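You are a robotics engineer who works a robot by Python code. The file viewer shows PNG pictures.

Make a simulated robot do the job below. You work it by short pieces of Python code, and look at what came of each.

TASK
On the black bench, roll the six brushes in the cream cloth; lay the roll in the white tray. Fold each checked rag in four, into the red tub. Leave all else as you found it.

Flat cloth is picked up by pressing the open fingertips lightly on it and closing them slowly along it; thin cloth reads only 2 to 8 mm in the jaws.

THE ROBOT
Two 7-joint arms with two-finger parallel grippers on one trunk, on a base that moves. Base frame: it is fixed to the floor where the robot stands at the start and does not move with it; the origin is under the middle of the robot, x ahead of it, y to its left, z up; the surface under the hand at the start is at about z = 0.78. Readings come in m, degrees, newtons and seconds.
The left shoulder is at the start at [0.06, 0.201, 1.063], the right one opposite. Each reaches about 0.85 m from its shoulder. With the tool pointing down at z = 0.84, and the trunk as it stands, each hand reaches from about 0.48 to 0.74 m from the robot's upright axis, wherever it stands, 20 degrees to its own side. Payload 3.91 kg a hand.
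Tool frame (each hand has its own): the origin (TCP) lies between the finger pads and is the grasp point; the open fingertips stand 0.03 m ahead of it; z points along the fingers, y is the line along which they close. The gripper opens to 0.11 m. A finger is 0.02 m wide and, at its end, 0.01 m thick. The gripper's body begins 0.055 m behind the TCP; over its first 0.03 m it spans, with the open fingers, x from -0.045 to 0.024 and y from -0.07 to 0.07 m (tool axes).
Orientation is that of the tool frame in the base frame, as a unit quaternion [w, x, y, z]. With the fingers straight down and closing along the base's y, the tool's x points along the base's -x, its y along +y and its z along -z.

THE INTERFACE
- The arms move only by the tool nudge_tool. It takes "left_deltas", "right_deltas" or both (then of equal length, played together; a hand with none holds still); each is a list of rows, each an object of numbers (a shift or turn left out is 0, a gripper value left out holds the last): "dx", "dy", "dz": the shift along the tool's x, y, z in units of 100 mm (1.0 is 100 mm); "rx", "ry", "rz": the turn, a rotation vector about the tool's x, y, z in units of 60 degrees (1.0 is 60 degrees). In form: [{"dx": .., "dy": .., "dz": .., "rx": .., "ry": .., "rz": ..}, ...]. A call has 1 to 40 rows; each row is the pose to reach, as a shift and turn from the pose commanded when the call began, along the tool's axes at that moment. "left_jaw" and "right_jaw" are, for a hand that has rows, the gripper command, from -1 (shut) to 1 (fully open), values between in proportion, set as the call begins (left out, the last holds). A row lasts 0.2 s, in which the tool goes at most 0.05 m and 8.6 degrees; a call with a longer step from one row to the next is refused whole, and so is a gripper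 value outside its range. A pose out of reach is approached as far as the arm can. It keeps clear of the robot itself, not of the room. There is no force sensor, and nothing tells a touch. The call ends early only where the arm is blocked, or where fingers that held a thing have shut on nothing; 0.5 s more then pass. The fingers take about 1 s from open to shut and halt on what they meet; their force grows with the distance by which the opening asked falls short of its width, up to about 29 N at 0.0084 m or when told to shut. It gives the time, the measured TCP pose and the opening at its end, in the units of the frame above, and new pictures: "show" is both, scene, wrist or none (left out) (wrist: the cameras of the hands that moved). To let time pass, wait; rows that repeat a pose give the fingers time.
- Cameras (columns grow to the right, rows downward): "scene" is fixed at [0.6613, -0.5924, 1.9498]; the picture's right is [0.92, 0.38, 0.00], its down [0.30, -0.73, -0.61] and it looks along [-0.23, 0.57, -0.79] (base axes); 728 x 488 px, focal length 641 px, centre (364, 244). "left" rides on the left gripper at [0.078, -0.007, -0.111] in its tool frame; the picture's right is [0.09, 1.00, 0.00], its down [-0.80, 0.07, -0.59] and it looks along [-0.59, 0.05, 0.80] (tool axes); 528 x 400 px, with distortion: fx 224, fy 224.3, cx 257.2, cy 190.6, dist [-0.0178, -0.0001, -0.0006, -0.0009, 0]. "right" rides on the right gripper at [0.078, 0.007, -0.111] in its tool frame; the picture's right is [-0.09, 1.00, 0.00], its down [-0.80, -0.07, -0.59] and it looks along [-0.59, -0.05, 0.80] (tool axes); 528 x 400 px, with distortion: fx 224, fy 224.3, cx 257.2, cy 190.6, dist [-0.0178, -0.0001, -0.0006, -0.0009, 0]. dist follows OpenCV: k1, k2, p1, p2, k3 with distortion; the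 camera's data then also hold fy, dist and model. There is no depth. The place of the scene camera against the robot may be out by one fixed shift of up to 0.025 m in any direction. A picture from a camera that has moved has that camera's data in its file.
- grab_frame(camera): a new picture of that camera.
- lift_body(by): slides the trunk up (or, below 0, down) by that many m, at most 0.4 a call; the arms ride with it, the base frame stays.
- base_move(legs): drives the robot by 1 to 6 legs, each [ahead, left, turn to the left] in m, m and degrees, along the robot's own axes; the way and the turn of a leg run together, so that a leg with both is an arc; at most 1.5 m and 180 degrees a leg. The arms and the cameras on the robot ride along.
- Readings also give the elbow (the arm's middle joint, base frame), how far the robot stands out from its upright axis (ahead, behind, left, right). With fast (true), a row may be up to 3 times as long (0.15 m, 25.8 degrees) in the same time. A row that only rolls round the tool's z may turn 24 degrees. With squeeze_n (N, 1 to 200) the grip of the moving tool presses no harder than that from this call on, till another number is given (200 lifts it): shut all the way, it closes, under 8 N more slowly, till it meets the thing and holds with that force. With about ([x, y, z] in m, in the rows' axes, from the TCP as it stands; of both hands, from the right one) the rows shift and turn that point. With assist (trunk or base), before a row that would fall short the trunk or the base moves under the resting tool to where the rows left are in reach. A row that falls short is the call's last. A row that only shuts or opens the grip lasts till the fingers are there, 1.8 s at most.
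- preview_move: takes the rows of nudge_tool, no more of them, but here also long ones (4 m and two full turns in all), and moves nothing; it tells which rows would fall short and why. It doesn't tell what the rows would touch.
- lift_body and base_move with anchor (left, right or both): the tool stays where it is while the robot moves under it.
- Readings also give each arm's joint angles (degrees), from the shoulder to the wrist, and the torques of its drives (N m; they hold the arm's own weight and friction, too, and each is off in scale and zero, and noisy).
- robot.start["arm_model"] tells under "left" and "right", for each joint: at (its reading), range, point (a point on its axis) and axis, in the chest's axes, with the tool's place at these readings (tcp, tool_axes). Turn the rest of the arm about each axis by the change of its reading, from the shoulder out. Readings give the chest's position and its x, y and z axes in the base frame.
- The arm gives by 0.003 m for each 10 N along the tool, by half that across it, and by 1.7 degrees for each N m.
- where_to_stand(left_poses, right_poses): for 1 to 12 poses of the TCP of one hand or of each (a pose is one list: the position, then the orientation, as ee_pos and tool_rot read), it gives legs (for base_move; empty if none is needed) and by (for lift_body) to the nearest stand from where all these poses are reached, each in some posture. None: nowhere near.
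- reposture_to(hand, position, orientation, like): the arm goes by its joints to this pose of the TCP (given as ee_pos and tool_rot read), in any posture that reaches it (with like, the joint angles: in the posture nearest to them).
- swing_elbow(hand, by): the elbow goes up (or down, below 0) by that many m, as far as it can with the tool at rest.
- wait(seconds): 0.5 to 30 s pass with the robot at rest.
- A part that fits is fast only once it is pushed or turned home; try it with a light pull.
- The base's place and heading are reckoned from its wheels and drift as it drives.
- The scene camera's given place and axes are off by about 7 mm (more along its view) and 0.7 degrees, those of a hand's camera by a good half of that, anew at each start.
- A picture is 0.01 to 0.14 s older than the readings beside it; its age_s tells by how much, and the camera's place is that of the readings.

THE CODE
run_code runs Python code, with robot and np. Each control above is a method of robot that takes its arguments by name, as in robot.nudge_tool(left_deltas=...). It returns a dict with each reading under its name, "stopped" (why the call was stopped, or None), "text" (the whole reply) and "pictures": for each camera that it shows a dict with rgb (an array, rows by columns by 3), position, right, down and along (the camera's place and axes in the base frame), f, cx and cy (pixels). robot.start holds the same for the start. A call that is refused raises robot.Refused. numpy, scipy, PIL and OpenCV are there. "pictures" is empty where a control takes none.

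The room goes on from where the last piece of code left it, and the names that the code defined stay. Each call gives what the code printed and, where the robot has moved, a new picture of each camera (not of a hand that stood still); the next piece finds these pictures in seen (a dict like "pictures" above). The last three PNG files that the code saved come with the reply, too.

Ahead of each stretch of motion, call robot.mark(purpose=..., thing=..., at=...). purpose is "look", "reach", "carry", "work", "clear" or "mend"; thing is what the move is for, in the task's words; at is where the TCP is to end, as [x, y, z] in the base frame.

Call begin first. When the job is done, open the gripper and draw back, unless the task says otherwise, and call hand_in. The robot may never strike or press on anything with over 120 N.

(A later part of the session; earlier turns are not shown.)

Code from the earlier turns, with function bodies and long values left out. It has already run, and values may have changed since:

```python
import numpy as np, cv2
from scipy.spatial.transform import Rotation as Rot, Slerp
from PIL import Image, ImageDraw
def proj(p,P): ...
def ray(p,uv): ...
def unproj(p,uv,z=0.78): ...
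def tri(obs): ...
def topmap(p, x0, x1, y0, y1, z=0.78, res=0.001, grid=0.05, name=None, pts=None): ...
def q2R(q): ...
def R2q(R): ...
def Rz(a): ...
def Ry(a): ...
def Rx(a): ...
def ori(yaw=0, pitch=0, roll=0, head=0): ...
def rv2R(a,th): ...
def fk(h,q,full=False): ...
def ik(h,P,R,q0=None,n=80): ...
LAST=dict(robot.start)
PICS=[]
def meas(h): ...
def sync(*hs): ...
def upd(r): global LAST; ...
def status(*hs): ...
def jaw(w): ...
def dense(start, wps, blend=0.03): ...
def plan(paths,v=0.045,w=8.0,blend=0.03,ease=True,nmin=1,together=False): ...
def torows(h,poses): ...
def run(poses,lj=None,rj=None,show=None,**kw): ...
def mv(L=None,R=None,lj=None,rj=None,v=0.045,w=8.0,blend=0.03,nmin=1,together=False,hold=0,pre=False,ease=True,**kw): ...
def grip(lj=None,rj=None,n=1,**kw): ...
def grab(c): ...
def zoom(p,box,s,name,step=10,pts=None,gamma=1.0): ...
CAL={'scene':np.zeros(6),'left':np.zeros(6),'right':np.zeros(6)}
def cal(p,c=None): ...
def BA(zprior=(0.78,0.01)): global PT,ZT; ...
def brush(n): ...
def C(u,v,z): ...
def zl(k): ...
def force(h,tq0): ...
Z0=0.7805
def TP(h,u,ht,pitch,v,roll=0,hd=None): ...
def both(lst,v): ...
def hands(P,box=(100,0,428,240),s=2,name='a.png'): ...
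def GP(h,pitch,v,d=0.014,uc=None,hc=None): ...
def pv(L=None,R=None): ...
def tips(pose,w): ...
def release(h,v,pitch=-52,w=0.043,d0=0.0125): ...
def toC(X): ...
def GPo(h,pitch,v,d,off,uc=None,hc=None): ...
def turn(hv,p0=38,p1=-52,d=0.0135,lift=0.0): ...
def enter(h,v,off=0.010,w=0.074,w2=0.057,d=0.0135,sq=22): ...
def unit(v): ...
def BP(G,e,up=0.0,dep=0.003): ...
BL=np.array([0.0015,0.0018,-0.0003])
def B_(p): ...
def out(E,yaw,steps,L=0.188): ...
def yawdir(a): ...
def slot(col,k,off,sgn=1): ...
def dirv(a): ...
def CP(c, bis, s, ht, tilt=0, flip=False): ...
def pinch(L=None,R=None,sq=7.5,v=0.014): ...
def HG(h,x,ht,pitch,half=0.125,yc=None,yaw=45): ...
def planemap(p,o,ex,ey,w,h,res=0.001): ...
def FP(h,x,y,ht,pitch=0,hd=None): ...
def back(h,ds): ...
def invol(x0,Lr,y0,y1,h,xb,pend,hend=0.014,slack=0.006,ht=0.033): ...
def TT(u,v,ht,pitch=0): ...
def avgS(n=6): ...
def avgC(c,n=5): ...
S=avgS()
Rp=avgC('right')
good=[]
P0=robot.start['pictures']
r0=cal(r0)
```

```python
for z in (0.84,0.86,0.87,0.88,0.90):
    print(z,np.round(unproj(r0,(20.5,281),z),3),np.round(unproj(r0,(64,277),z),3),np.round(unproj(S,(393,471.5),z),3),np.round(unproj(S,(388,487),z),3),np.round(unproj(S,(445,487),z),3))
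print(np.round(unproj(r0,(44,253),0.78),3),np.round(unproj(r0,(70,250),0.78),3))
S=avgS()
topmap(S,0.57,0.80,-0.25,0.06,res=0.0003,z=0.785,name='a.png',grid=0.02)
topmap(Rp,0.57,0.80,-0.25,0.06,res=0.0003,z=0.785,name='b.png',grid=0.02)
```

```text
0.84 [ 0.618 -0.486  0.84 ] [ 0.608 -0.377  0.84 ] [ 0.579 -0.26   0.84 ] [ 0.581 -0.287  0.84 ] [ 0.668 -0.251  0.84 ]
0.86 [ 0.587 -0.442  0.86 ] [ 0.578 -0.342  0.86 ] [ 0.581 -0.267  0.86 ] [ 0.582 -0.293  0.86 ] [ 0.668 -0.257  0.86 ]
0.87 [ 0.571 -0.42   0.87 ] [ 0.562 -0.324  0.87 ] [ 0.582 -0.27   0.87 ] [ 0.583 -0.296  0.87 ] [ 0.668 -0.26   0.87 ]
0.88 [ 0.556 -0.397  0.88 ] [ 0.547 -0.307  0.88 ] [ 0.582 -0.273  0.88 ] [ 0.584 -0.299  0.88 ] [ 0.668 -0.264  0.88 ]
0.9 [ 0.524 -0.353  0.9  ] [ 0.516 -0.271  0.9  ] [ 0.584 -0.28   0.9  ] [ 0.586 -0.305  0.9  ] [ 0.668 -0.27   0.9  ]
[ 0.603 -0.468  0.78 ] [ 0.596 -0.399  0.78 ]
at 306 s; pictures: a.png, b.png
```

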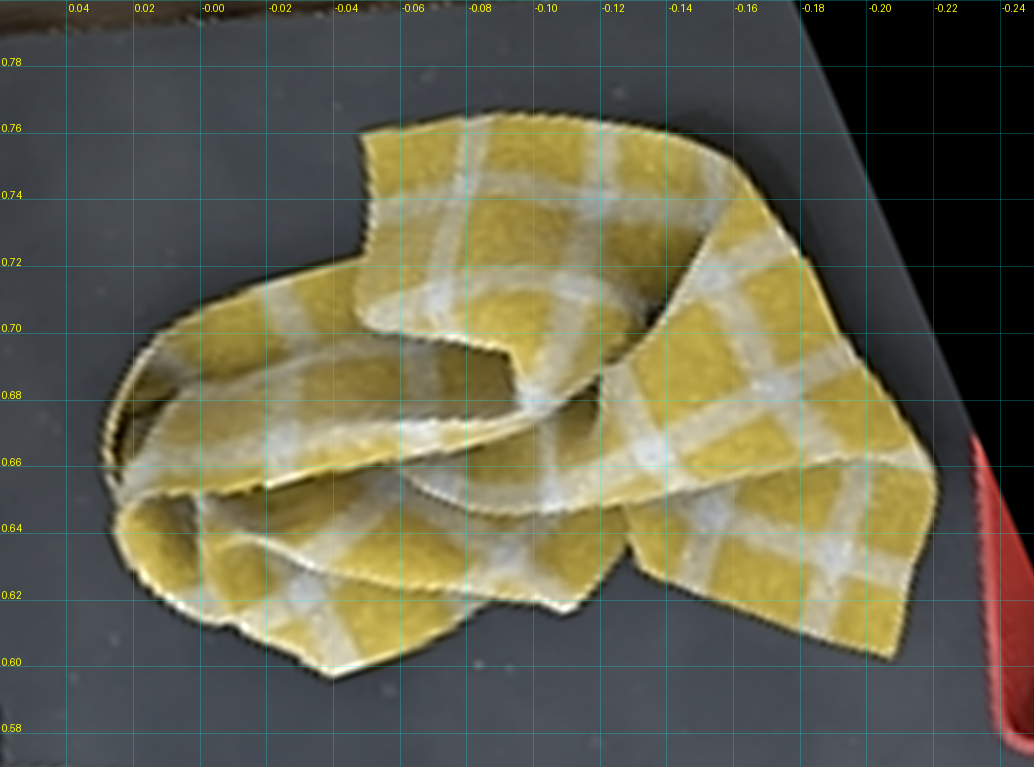

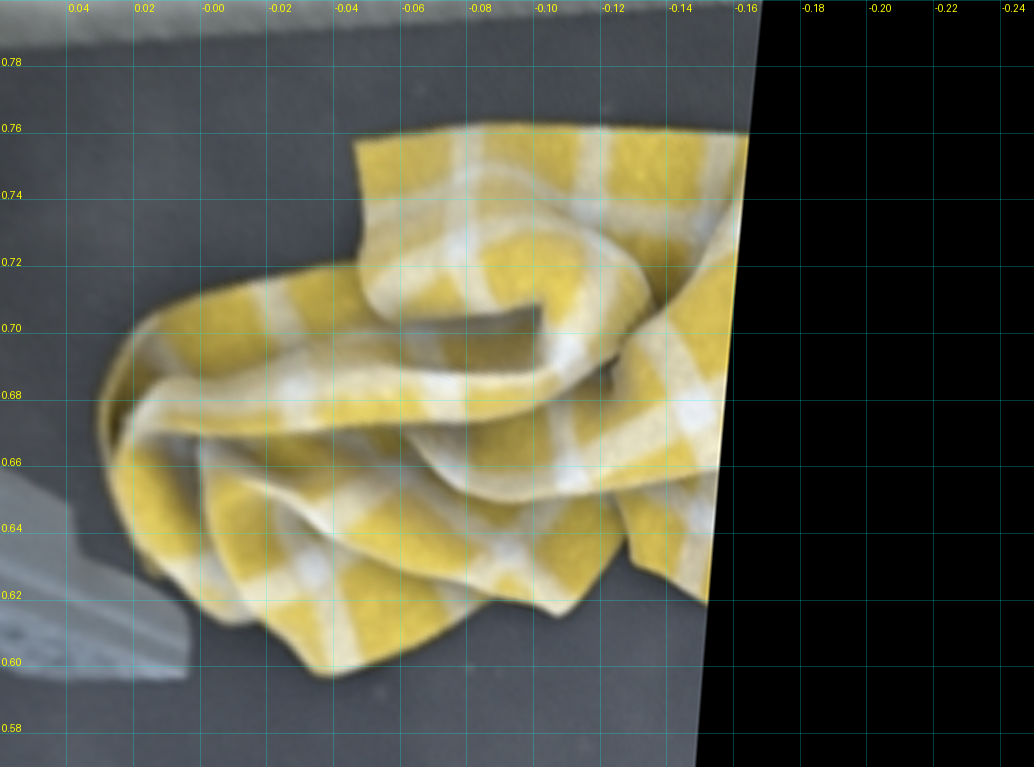

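```python
zoom(S,(120,80,360,420),4,'a.png',20)
for z in (0.88,0.9,0.92,0.94,0.96): print(z,np.round(proj(S,np.array([0.06,0.0525,z])),1))
print(robot.start['arm_model']['right'])
```

```text
0.88 [217.3 230.1]
0.9 [215.6 224.1]
0.92 [213.8 217.9]
0.94 [212.  211.6]
0.96 [210.2 205.1]
{'at': [-56.88, 34.84, -9.85, 110.27, -9.84, 50.93, 55.21], 'range': [[-129.0, 129.0], [-84.0, 118.0], [-147.0, 147.0], [2.0, 152.0], [-164.0, 164.0], [-115.0, 115.0], [-172.0, 172.0]], 'point': [[0.0592, -0.1475, -0.1511], [0.059, -0.2029, 0.0], [0.0906, -0.186, 0.0949], [0.1642, -0.1465, 0.3162], [0.2083, -0.0828, 0.2532], [0.3019, 0.0526, 0.1194], [0.3018, 0.0526, 0.0494]], 'axis': [[0.0009, 0.3442, -0.9389], [-0.8377, 0.513, 0.1873], [0.3113, 0.1668, 0.9356], [-0.7486, 0.6494, 0.1333], [0.4413, 0.6382, -0.6309], [-0.8222, 0.5692, 0.0007], [-0.0011, -0.0003, -1.0]], 'slides': [False, False, False, False, False, False, False], 'tcp': [0.3017, 0.0525, -0.0856], 'tool_axes': [[-1.0, -0.0016, 0.0011], [-0.0016, 1.0, -0.0003], [-0.0011, -0.0003, -1.0]]}
at 306 s; pictures: a.png
```

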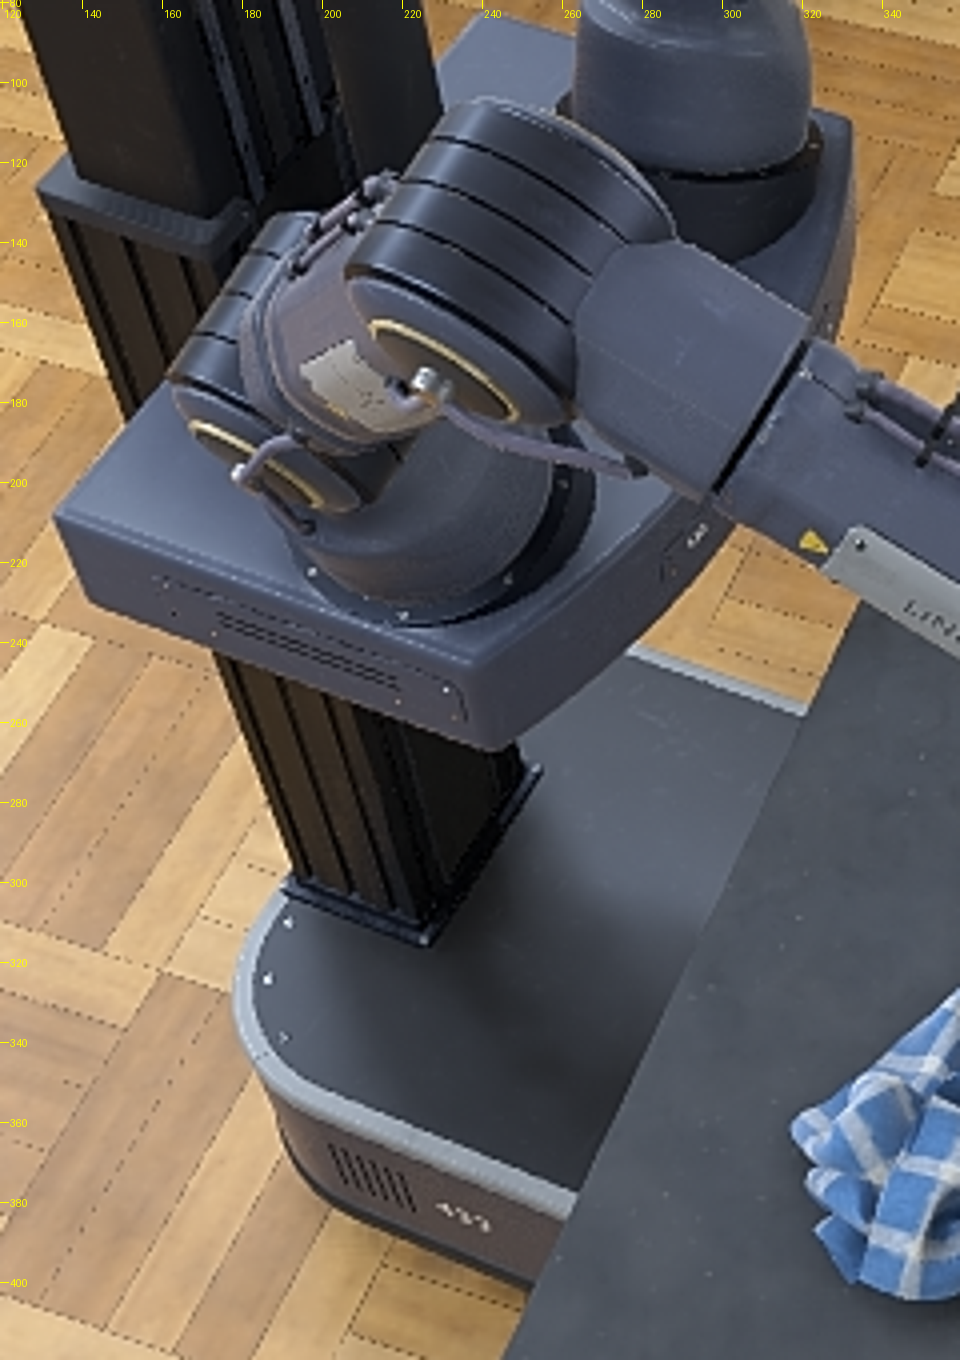

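```python
for z in (0.88,0.9,0.92):
    print(z,[np.round(unproj(S,uv,z)[:2],3) for uv in ((238,245),(132,208),(296,199),(333,111))],np.round(unproj(S,(243,267),z-0.07)[:2],3))
# base plate
for z in (0.2,0.25,0.3): print(z,[np.round(unproj(S,uv,z)[:2],3) for uv in ((262,379),(320,256),(178,328))])
topmap(r0,0.0,0.45,-0.5,0.5,z=0.25,res=0.001,name='a.png')
```

```text
0.88 [array([0.12 , 0.035]), array([-0.141,  0.034]), array([0.173, 0.195]), array([0.128, 0.49 ])] [0.123 0.03 ]
0.9 [array([0.13 , 0.023]), array([-0.126,  0.022]), array([0.183, 0.18 ]), array([0.138, 0.469])] [0.132 0.019]
0.92 [array([0.141, 0.011]), array([-0.11,  0.01]), array([0.192, 0.165]), array([0.149, 0.448])] [0.142 0.007]
0.2 [array([0.076, 0.046]), array([0.041, 0.518]), array([-0.245,  0.096])]
0.25 [array([0.093, 0.027]), array([0.059, 0.486]), array([-0.219,  0.076])]
0.3 [array([0.11 , 0.008]), array([0.078, 0.453]), array([-0.192,  0.055])]
at 306 s; pictures: a.png
```

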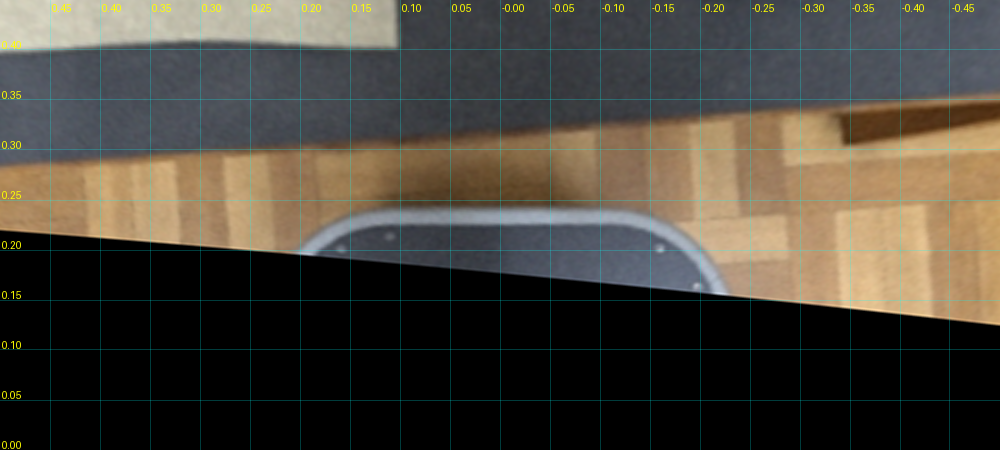

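```python
robot.mark(purpose='reach',thing='yellow checked rag',at=[0.60,-0.37,0.97])
r=robot.base_move(legs=[[0.05,-0.313,0.0]]);upd(r);sync()
print(r['text'])
S=avgS();Rp=avgC('right');Lp=avgC('left')
Image.fromarray(Rp['rgb'][:240]).resize((1584,720),Image.BICUBIC).save('a.png')
topmap(Rp,0.26,0.84,-0.52,-0.12,z=0.785,res=0.0006,name='b.png')
topmap(S,0.26,0.84,-0.52,-0.12,z=0.785,res=0.0006,name='c.png')
```

```text
time: 307.8
left_ee_pos: [0.4959, 0.1563, 1.0007]
left_tool_rot: [-0.001, 0.707, 0.707, 0.002]
left_gripper_width: 0.0554
left_joint angles: [16.2, 24.6, 28.5, 101.7, -35.2, 65.0, -61.4]
left_joint torques: [-3.48, -9.84, 4.42, -7.56, -0.13, 0.03, 0.06]
left_elbow: [0.245, 0.29, 1.339]
right_ee_pos: [0.5946, -0.3633, 0.9709]
right_tool_rot: [-0.002, 0.714, -0.7, 0.0]
right_gripper_width: 0.0402
right_joint angles: [6.9, 37.5, -0.2, 76.1, -21.6, 65.2, -89.8]
right_joint torques: [-4.52, -14.93, 1.48, -5.75, 0.03, -0.03, -0.07]
right_elbow: [0.308, -0.371, 1.307]
trunk travel left (down, up): [-0.507, 0.083]
robot x, y, heading: [0.0453, -0.0528, -0.6]
stands out: [0.61, 0.29, 0.42, 0.41]
chest position: [0.0484, -0.0519, 1.0631]
chest axes: [[1.0, -0.0092, -0.0019], [0.0092, 1.0, -0.0005], [0.0019, 0.0004, 1.0]]
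at 308 s; pictures: scene, right, left, a.png, b.png, c.png
```

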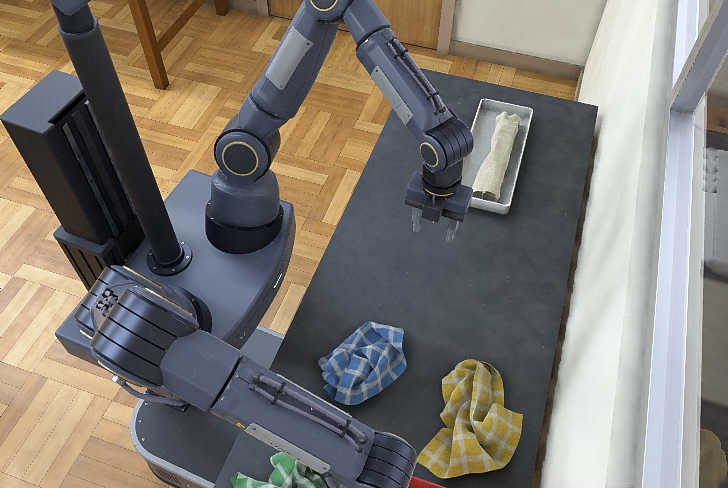

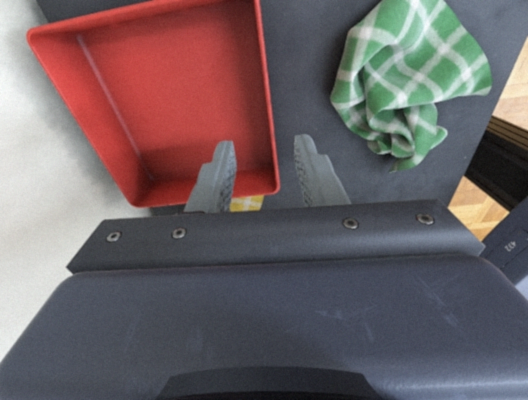

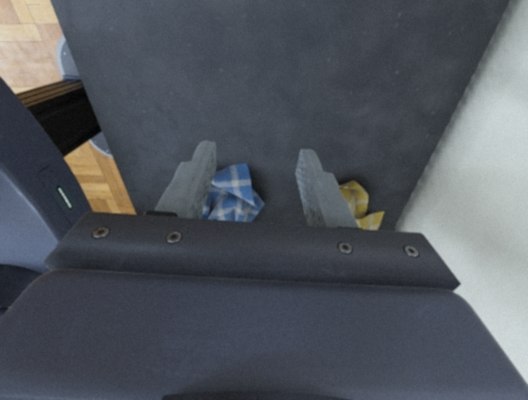

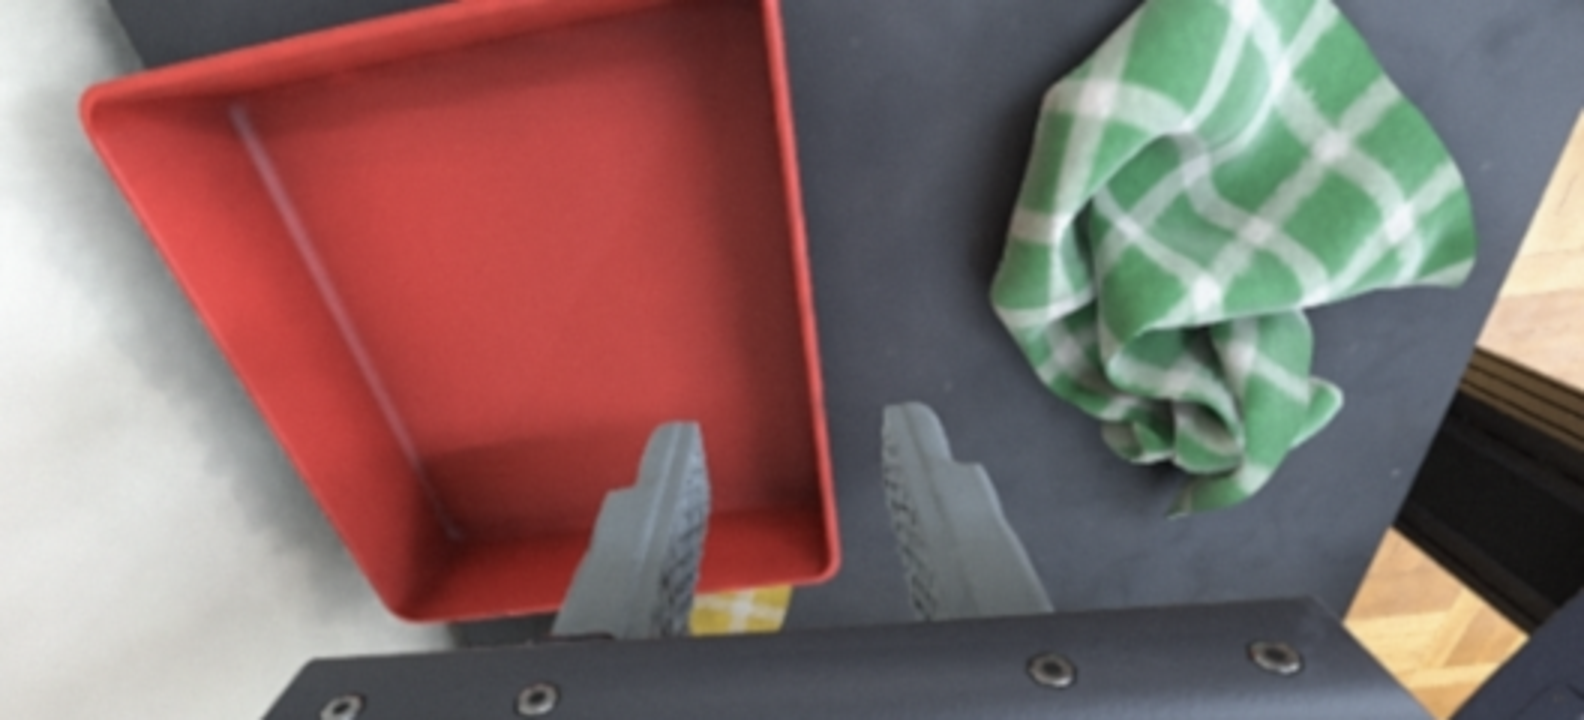

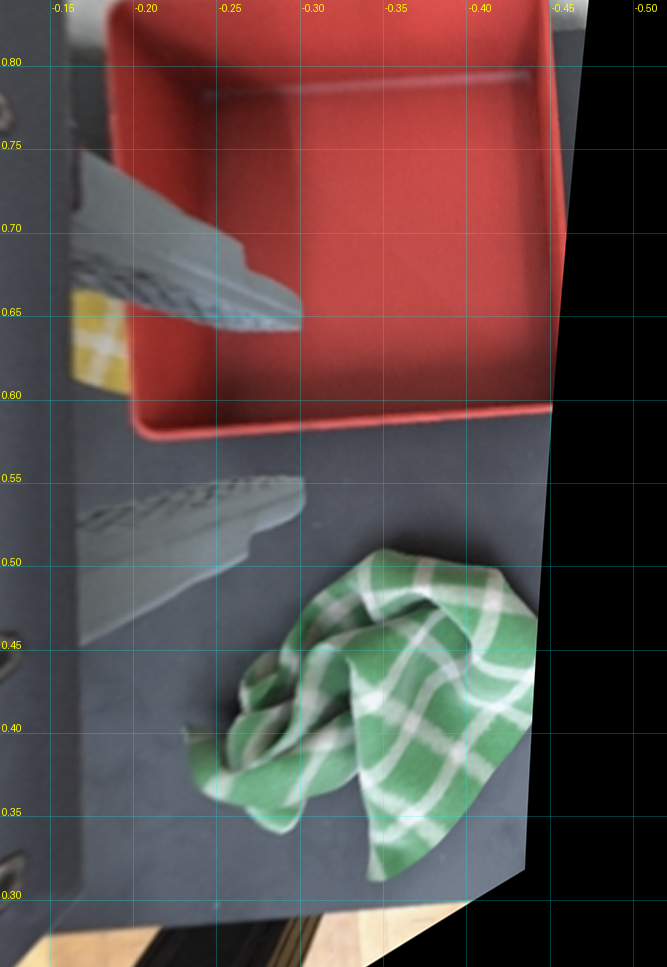

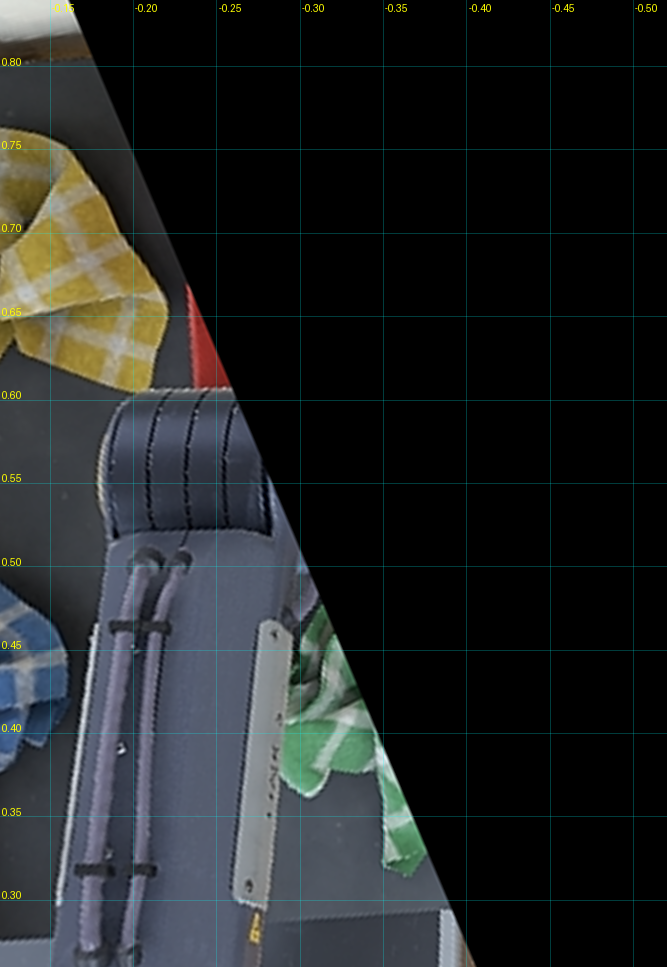

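```python
topmap(Lp,0.32,0.80,-0.12,0.12,z=0.785,res=0.0005,name='a.png',grid=0.02)
topmap(S,0.32,0.80,-0.12,0.12,z=0.785,res=0.0005,name='b.png',grid=0.02)
for z in (0.85,0.855,0.86):
    print(z,[np.round(unproj(Rp,uv,z)[:2],3) for uv in ((26,33),(133,209),(279.5,193),(260,0),(155,0))],np.round(unproj(S,(393,471),z)[:2],3))
print([np.round(unproj(Rp,uv,0.783)[:2],3) for uv in ((78,36),(152,180),(260,171))])
# project fingertips into the scene picture
ptsL=[proj(S,t) for t in tips(meas('left'),LAST['left_gripper_width'])]
zoom(S,(400,200,480,260),10,'c.png',10,pts=ptsL)
```

```text
0.85 [array([ 0.796, -0.443]), array([ 0.786, -0.236]), array([ 0.58 , -0.252]), array([ 0.592, -0.447]), array([ 0.675, -0.454])] [ 0.58  -0.263]
0.855 [array([ 0.791, -0.443]), array([ 0.782, -0.241]), array([ 0.58 , -0.256]), array([ 0.592, -0.447]), array([ 0.674, -0.454])] [ 0.58  -0.264]
0.86 [array([ 0.787, -0.443]), array([ 0.778, -0.245]), array([ 0.58, -0.26]), array([ 0.592, -0.447]), array([ 0.672, -0.453])] [ 0.58  -0.266]
[array([ 0.797, -0.437]), array([ 0.784, -0.239]), array([ 0.606, -0.244])]
at 308 s; pictures: a.png, b.png, c.png
```

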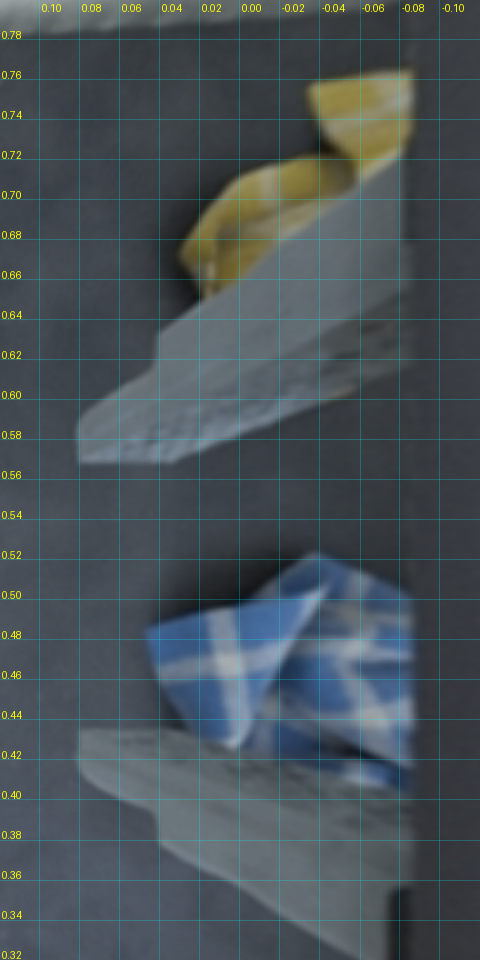

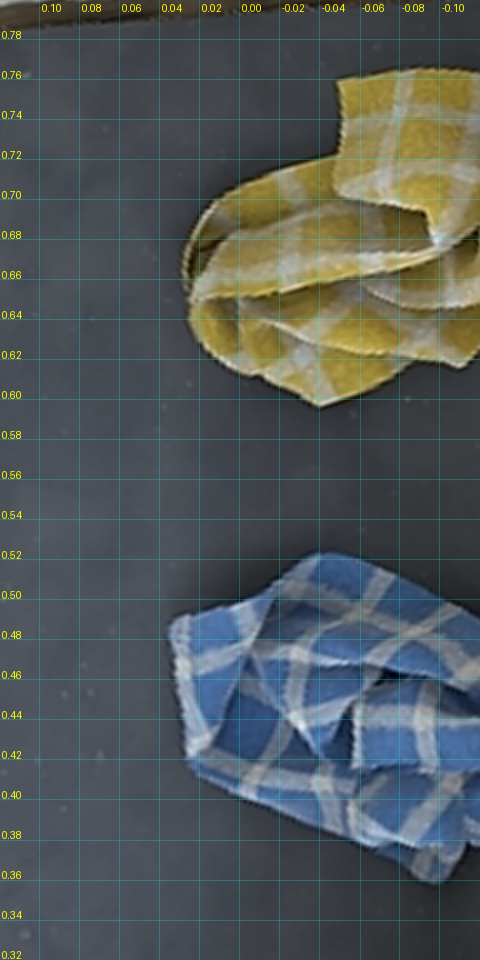

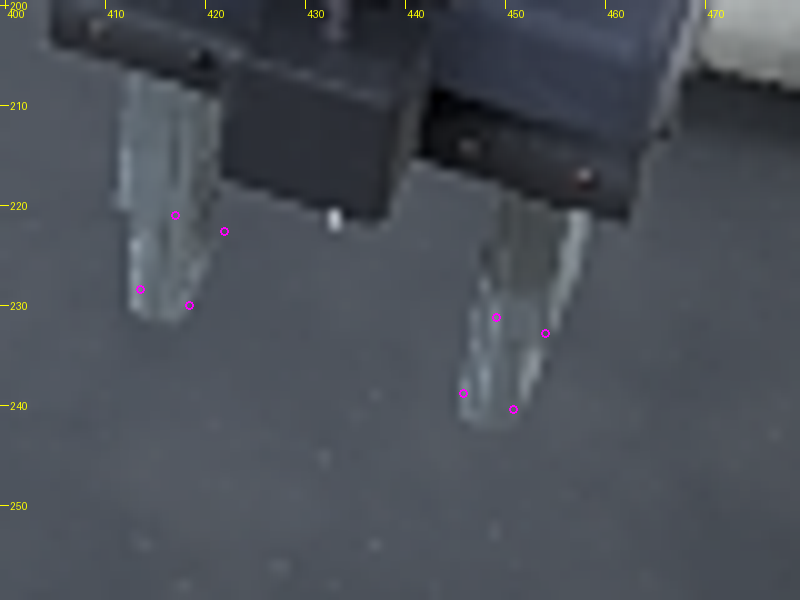

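```python
A_=np.array([S['right'],S['down'],S['along']]).T
CAL['scene']=CAL['scene']+np.r_[A_.T@np.array([0.0,0.007,0]),0,0,0]
S=avgS()
TUB=np.array([0.687,-0.350]);TUBH=4.2
zoom(S,(520,0,728,488),2,'a.png',20)
print('floor corner',np.round(unproj(S,(577,100),0.0),3),'skirt top',[np.round(unproj(S,uv,0.1),3) for uv in ((583,68),(572,290),(545,440))])
print('bench edge',[np.round(unproj(S,uv,0.78),3) for uv in ((597,106),(565,300),(535,480))])
def HP(h,xy,ht,yaw,lean=0,ldir=180):
    # fingertip centre at xy, ht above the cloth level; hand leans by `lean` towards direction ldir
    ax=np.cross([0,0,1],dirv(ldir));o=Rot.from_rotvec(np.radians(lean)*ax).as_matrix()@ori(yaw)
    return (np.array([xy[0],xy[1],Z0+ht])-o[:,2]*0.03+(BL if h=='left' else np.array([0.0007,0.0007,0])),o)
print(dirv(90),HP('left',(0.75,-0.06),0,0,15,180))
y1=np.array([0.752,-0.060]);y2=np.array([0.602,-0.199])+0.023*dirv(29)[:2]
pv(L=[HP('left',(0.62,0.05),0.12,-45,8,180),HP('left',y1,0.05,-3,16,177),HP('left',y1,0,-3,16,177)],
   R=[HP('right',(0.60,-0.28),0.15,15),HP('right',y2,0.08,-61),HP('right',y2,0,-61)])
```

```text
floor corner [0.678 1.926 0.   ] skirt top [array([0.658, 2.03 , 0.1  ]), array([0.86 , 0.795, 0.1  ]), array([0.895, 0.241, 0.1  ])]
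bench edge [array([0.729, 0.901, 0.78 ]), array([0.781, 0.245, 0.78 ]), array([ 0.811, -0.151,  0.78 ])]
[6.123234e-17 1.000000e+00 0.000000e+00] (array([ 0.74373543, -0.0582    ,  0.80917777]), array([[-9.65925826e-01,  4.17288278e-18,  2.58819045e-01],
       [-4.17288278e-18,  1.00000000e+00, -3.16961915e-17],
       [-2.58819045e-01, -3.16961915e-17, -9.65925826e-01]]))
every row is in reach
at 308 s; pictures: scene, a.png
```

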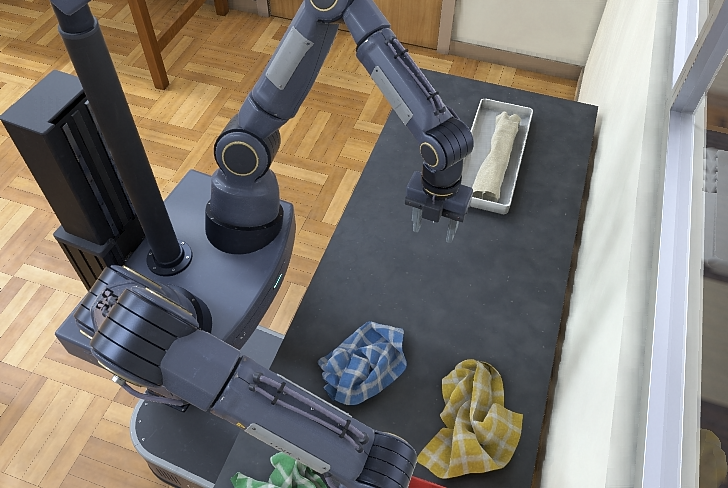

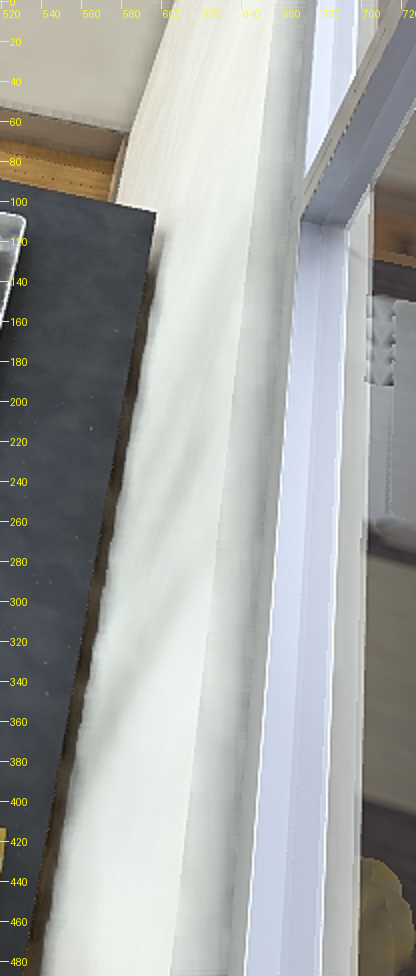

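```python
robot.mark(purpose='reach',thing='yellow checked rag',at=[0.744,-0.06,0.81])
mv(L=[HP('left',(0.63,0.04),0.13,-45,8,180),HP('left',y1+[-0.005,0],0.065,-3,16,177),HP('left',y1,0.035,-3,16,177)],
   R=[HP('right',(0.60,-0.28),0.15,15),HP('right',y2,0.09,-58),HP('right',y2,0.028,-61)],lj=0.03,rj=0.03,v=0.045,w=8.3)
status()
S=avgS(3);Lp=avgC('left',3);Rp=avgC('right',3)
def tipxy(h,w=None):
    w=LAST[h+'_gripper_width'] if w is None else w
    return tips(meas(h),w)
topmap(Lp,0.66,0.82,-0.14,0.02,z=0.781,res=0.00025,name='a.png',grid=0.02,pts=tipxy('left'))
topmap(Rp,0.55,0.71,-0.26,-0.10,z=0.781,res=0.00025,name='b.png',grid=0.02,pts=tipxy('right'))
```

```text
left pos [ 0.7458 -0.0583  0.8435] err mm [ 0.6 -0.5 -0.5] rot err 0.3 w 0.0296 q [-15.6, 79.9, 5.2, 38.3, -34.3, 55.8, 28.8] tq [-5.31, -18.23, 1.95, -8.1, -0.17, -0.21, 0.03]
right pos [ 0.6236 -0.1878  0.8384] err mm [ 0.8 -0.7 -0.1] rot err 0.2 w 0.03 q [-23.0, 63.1, -29.2, 73.9, 8.0, 49.3, 63.2] tq [-5.59, -17.74, -1.4, -4.69, -0.05, -0.07, -0.08]
t 312.9 stopped None chest [0.0496, -0.0524, 1.0631]
at 313 s; pictures: scene, right, left, a.png, b.png
```

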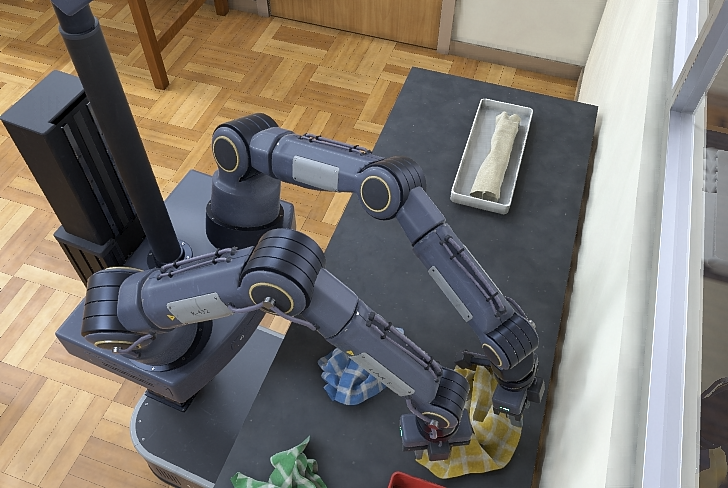

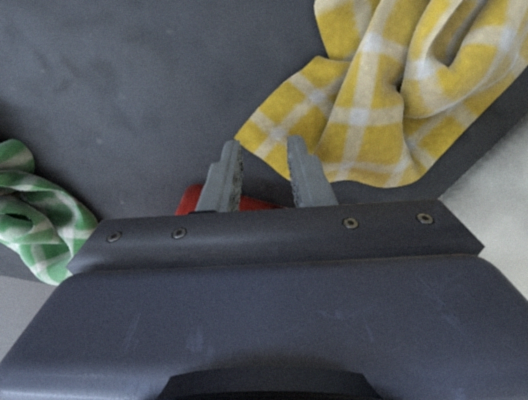

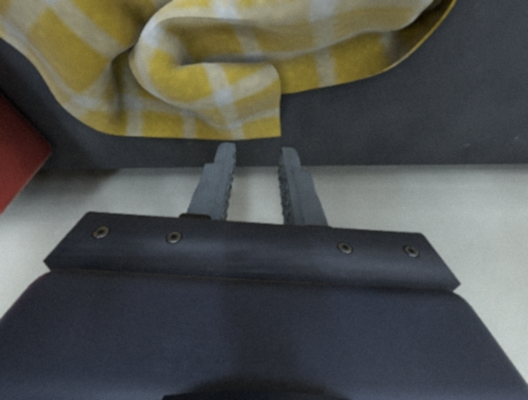

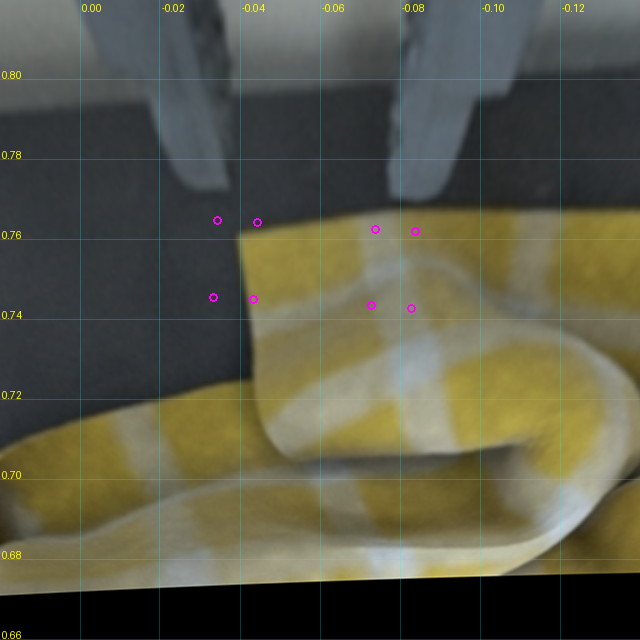

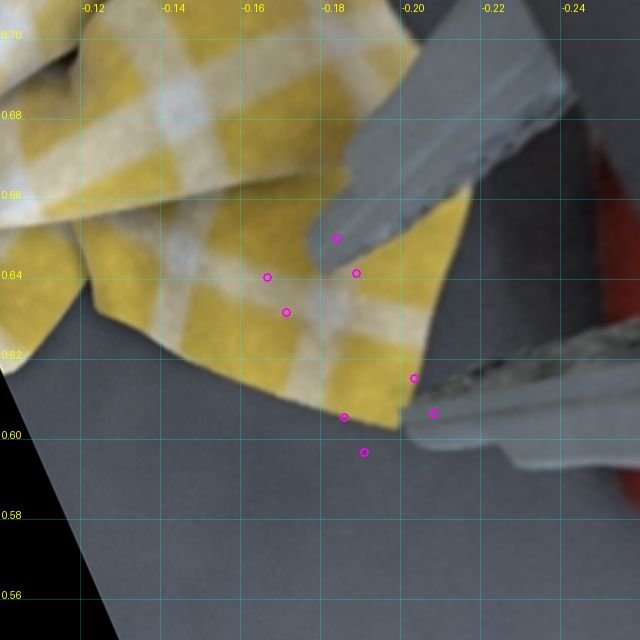

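```python
y1=np.array([0.7515,-0.0635])
mv(L=[HP('left',y1,0.002,-3,16,177)],R=[HP('right',y2+0.001*dirv(29)[:2],-0.001,-61)],v=0.012)
status()
```

```text
left pos [ 0.7456 -0.0616  0.8124] err mm [ 0.9 -0.3  1.4] rot err 0.3 w 0.0296 q [-15.1, 83.5, 4.6, 36.7, -34.4, 53.6, 29.2] tq [-5.06, -15.92, 1.44, -6.49, -0.08, -0.28, 0.1]
right pos [ 0.6247 -0.1884  0.8109] err mm [ 1.  -1.7  1.4] rot err 0.4 w 0.03 q [-21.4, 66.2, -28.5, 73.0, 8.5, 46.6, 62.9] tq [-5.28, -15.72, -1.24, -4.18, -0.05, 0.0, -0.07]
t 314.0 stopped None chest [0.0491, -0.0524, 1.0633]
at 314 s; pictures: scene, right, left
```

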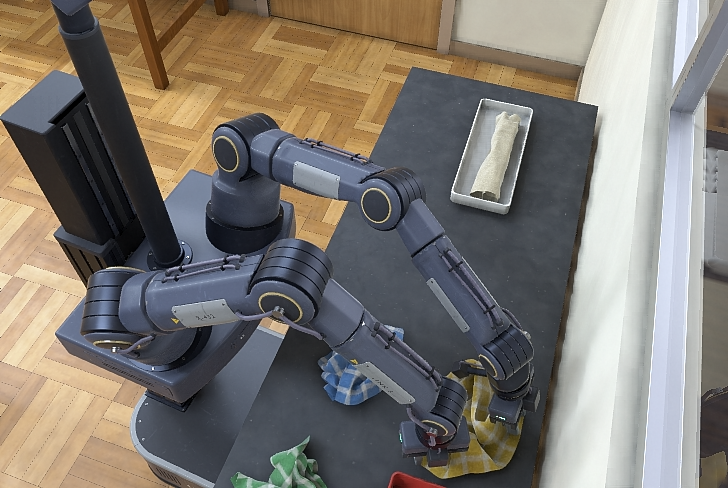

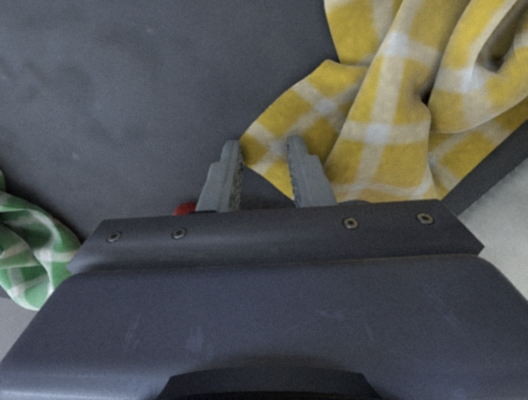

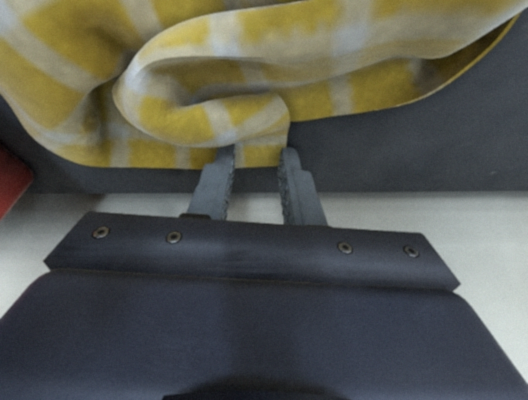

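```python
grip(lj=0,rj=0,squeeze_n=7.5)
status()
Lp=avgC('left',3);Rp=avgC('right',3)
hands({'left':Lp,'right':Rp},(150,40,380,230),3,'c.png')
```

```text
left pos [ 0.7453 -0.0614  0.8124] err mm [ 0.6 -0.1  1.4] rot err 0.2 w 0.0027 q [-15.2, 83.2, 4.4, 37.4, -34.4, 52.9, 29.7] tq [-4.76, -15.8, 1.52, -5.88, 0.01, 0.06, 0.04]
right pos [ 0.6249 -0.1879  0.8108] err mm [ 1.2 -1.2  1.3] rot err 0.2 w 0.0 q [-21.4, 66.5, -28.5, 72.4, 8.5, 47.4, 63.0] tq [-5.03, -15.61, -1.61, -3.83, -0.15, -0.14, -0.04]
t 316.9 stopped None chest [0.049, -0.0523, 1.0632]
at 317 s; pictures: scene, right, left, c.png
```

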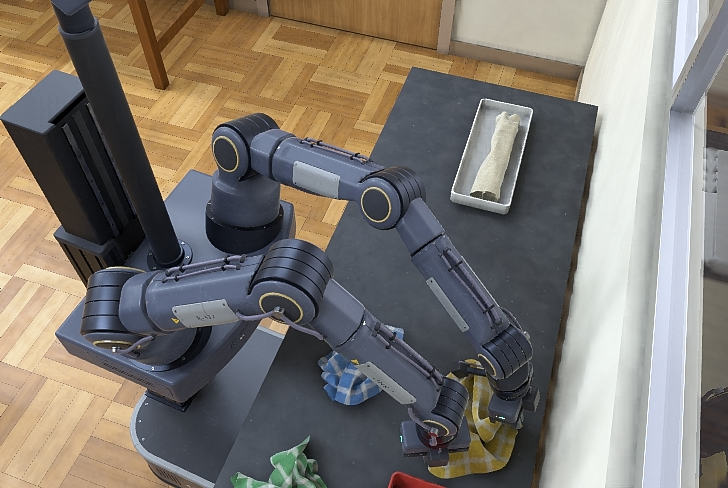

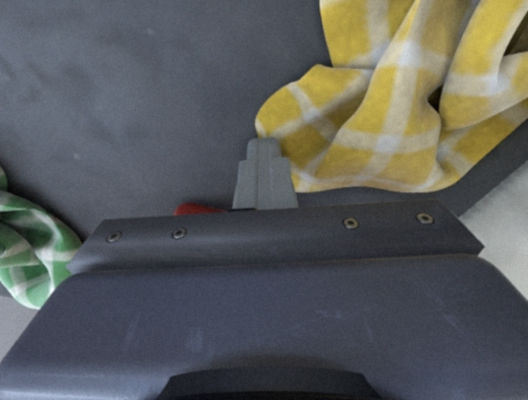

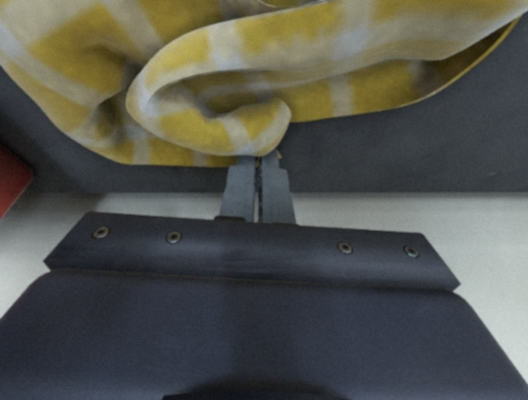

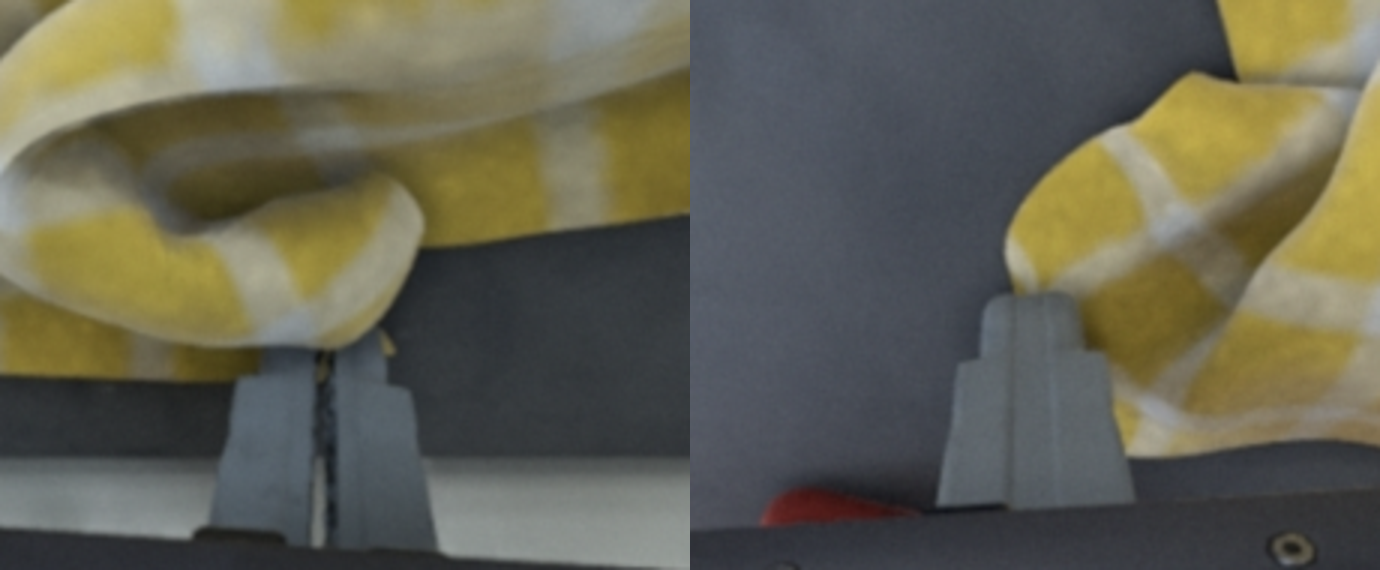

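```python
robot.mark(purpose='mend',thing='yellow checked rag',at=[0.625,-0.188,0.835])
Rb=Rp
mv(R=[HP('right',y2,0.025,-61)],v=0.012)
Rq=avgC('right',2)
grip(rj=0.036)
status('right')
Rp=avgC('right',3)
topmap(Rp,0.55,0.71,-0.26,-0.10,z=0.781,res=0.00025,name='b.png',grid=0.02,pts=tipxy('right'))
Image.fromarray(np.hstack([np.array(zoom(p,(190,40,380,230),3,None,0)) for p in (Rq,Rp)])).save('a.png')
```

```text
right pos [ 0.6238 -0.1881  0.8356] err mm [ 1.  -1.   0.1] rot err 0.1 w 0.0359 q [-22.8, 63.5, -29.1, 73.5, 8.0, 49.4, 63.3] tq [-6.12, -17.26, -1.31, -4.9, 0.0, -0.01, -0.02]
t 319.1 stopped None chest [0.0494, -0.0524, 1.0631]
at 319 s; pictures: scene, right, b.png, a.png
```

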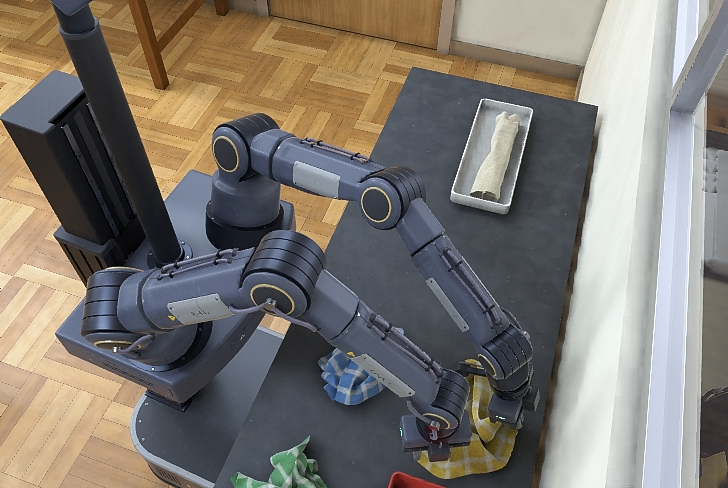

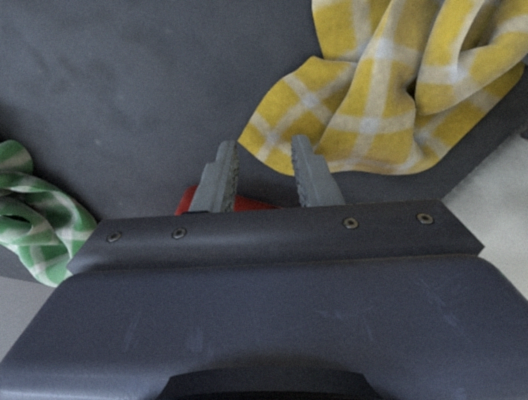

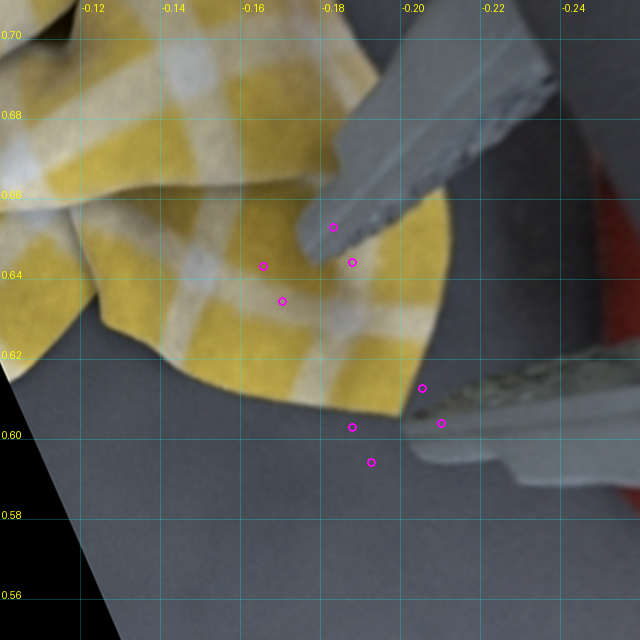

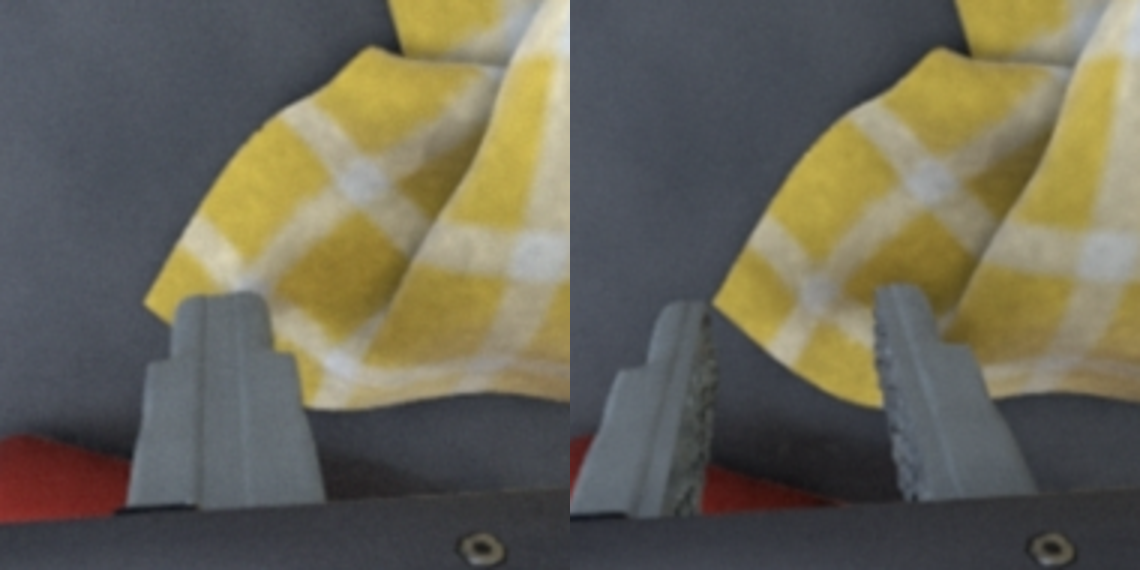

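```python
y2=np.array([0.6305,-0.1905])
robot.mark(purpose='mend',thing='yellow checked rag',at=[0.63,-0.19,0.809])
mv(R=[HP('right',y2,0.018,-95),HP('right',y2,-0.0017,-97)],v=0.012,rj=0.038,blend=0.005)
status('right')
Rq=avgC('right',2)
grip(rj=0,squeeze_n=7.5)
status('right')
Rp=avgC('right',3)
Image.fromarray(np.hstack([np.array(zoom(p,(170,40,380,230),3,None,0)) for p in (Rq,Rp)])).save('a.png')
```

```text
right pos [ 0.6326 -0.1907  0.8108] err mm [ 1.4 -0.9  2. ] rot err 0.1 w 0.0378 q [-24.4, 69.3, -35.9, 70.5, 18.0, 49.2, 93.1] tq [-5.87, -15.85, -1.61, -3.8, 0.08, 0.0, -0.03]
t 321.4 stopped None chest [0.0491, -0.0524, 1.0632]
right pos [ 0.6325 -0.1908  0.8108] err mm [ 1.3 -1.   2. ] rot err 0.3 w 0.0023 q [-24.3, 69.2, -35.9, 70.7, 18.1, 49.0, 93.1] tq [-6.08, -15.77, -1.6, -3.91, 0.12, -0.11, -0.03]
t 324.4 stopped None chest [0.0491, -0.0524, 1.0632]
at 324 s; pictures: scene, right, a.png
```

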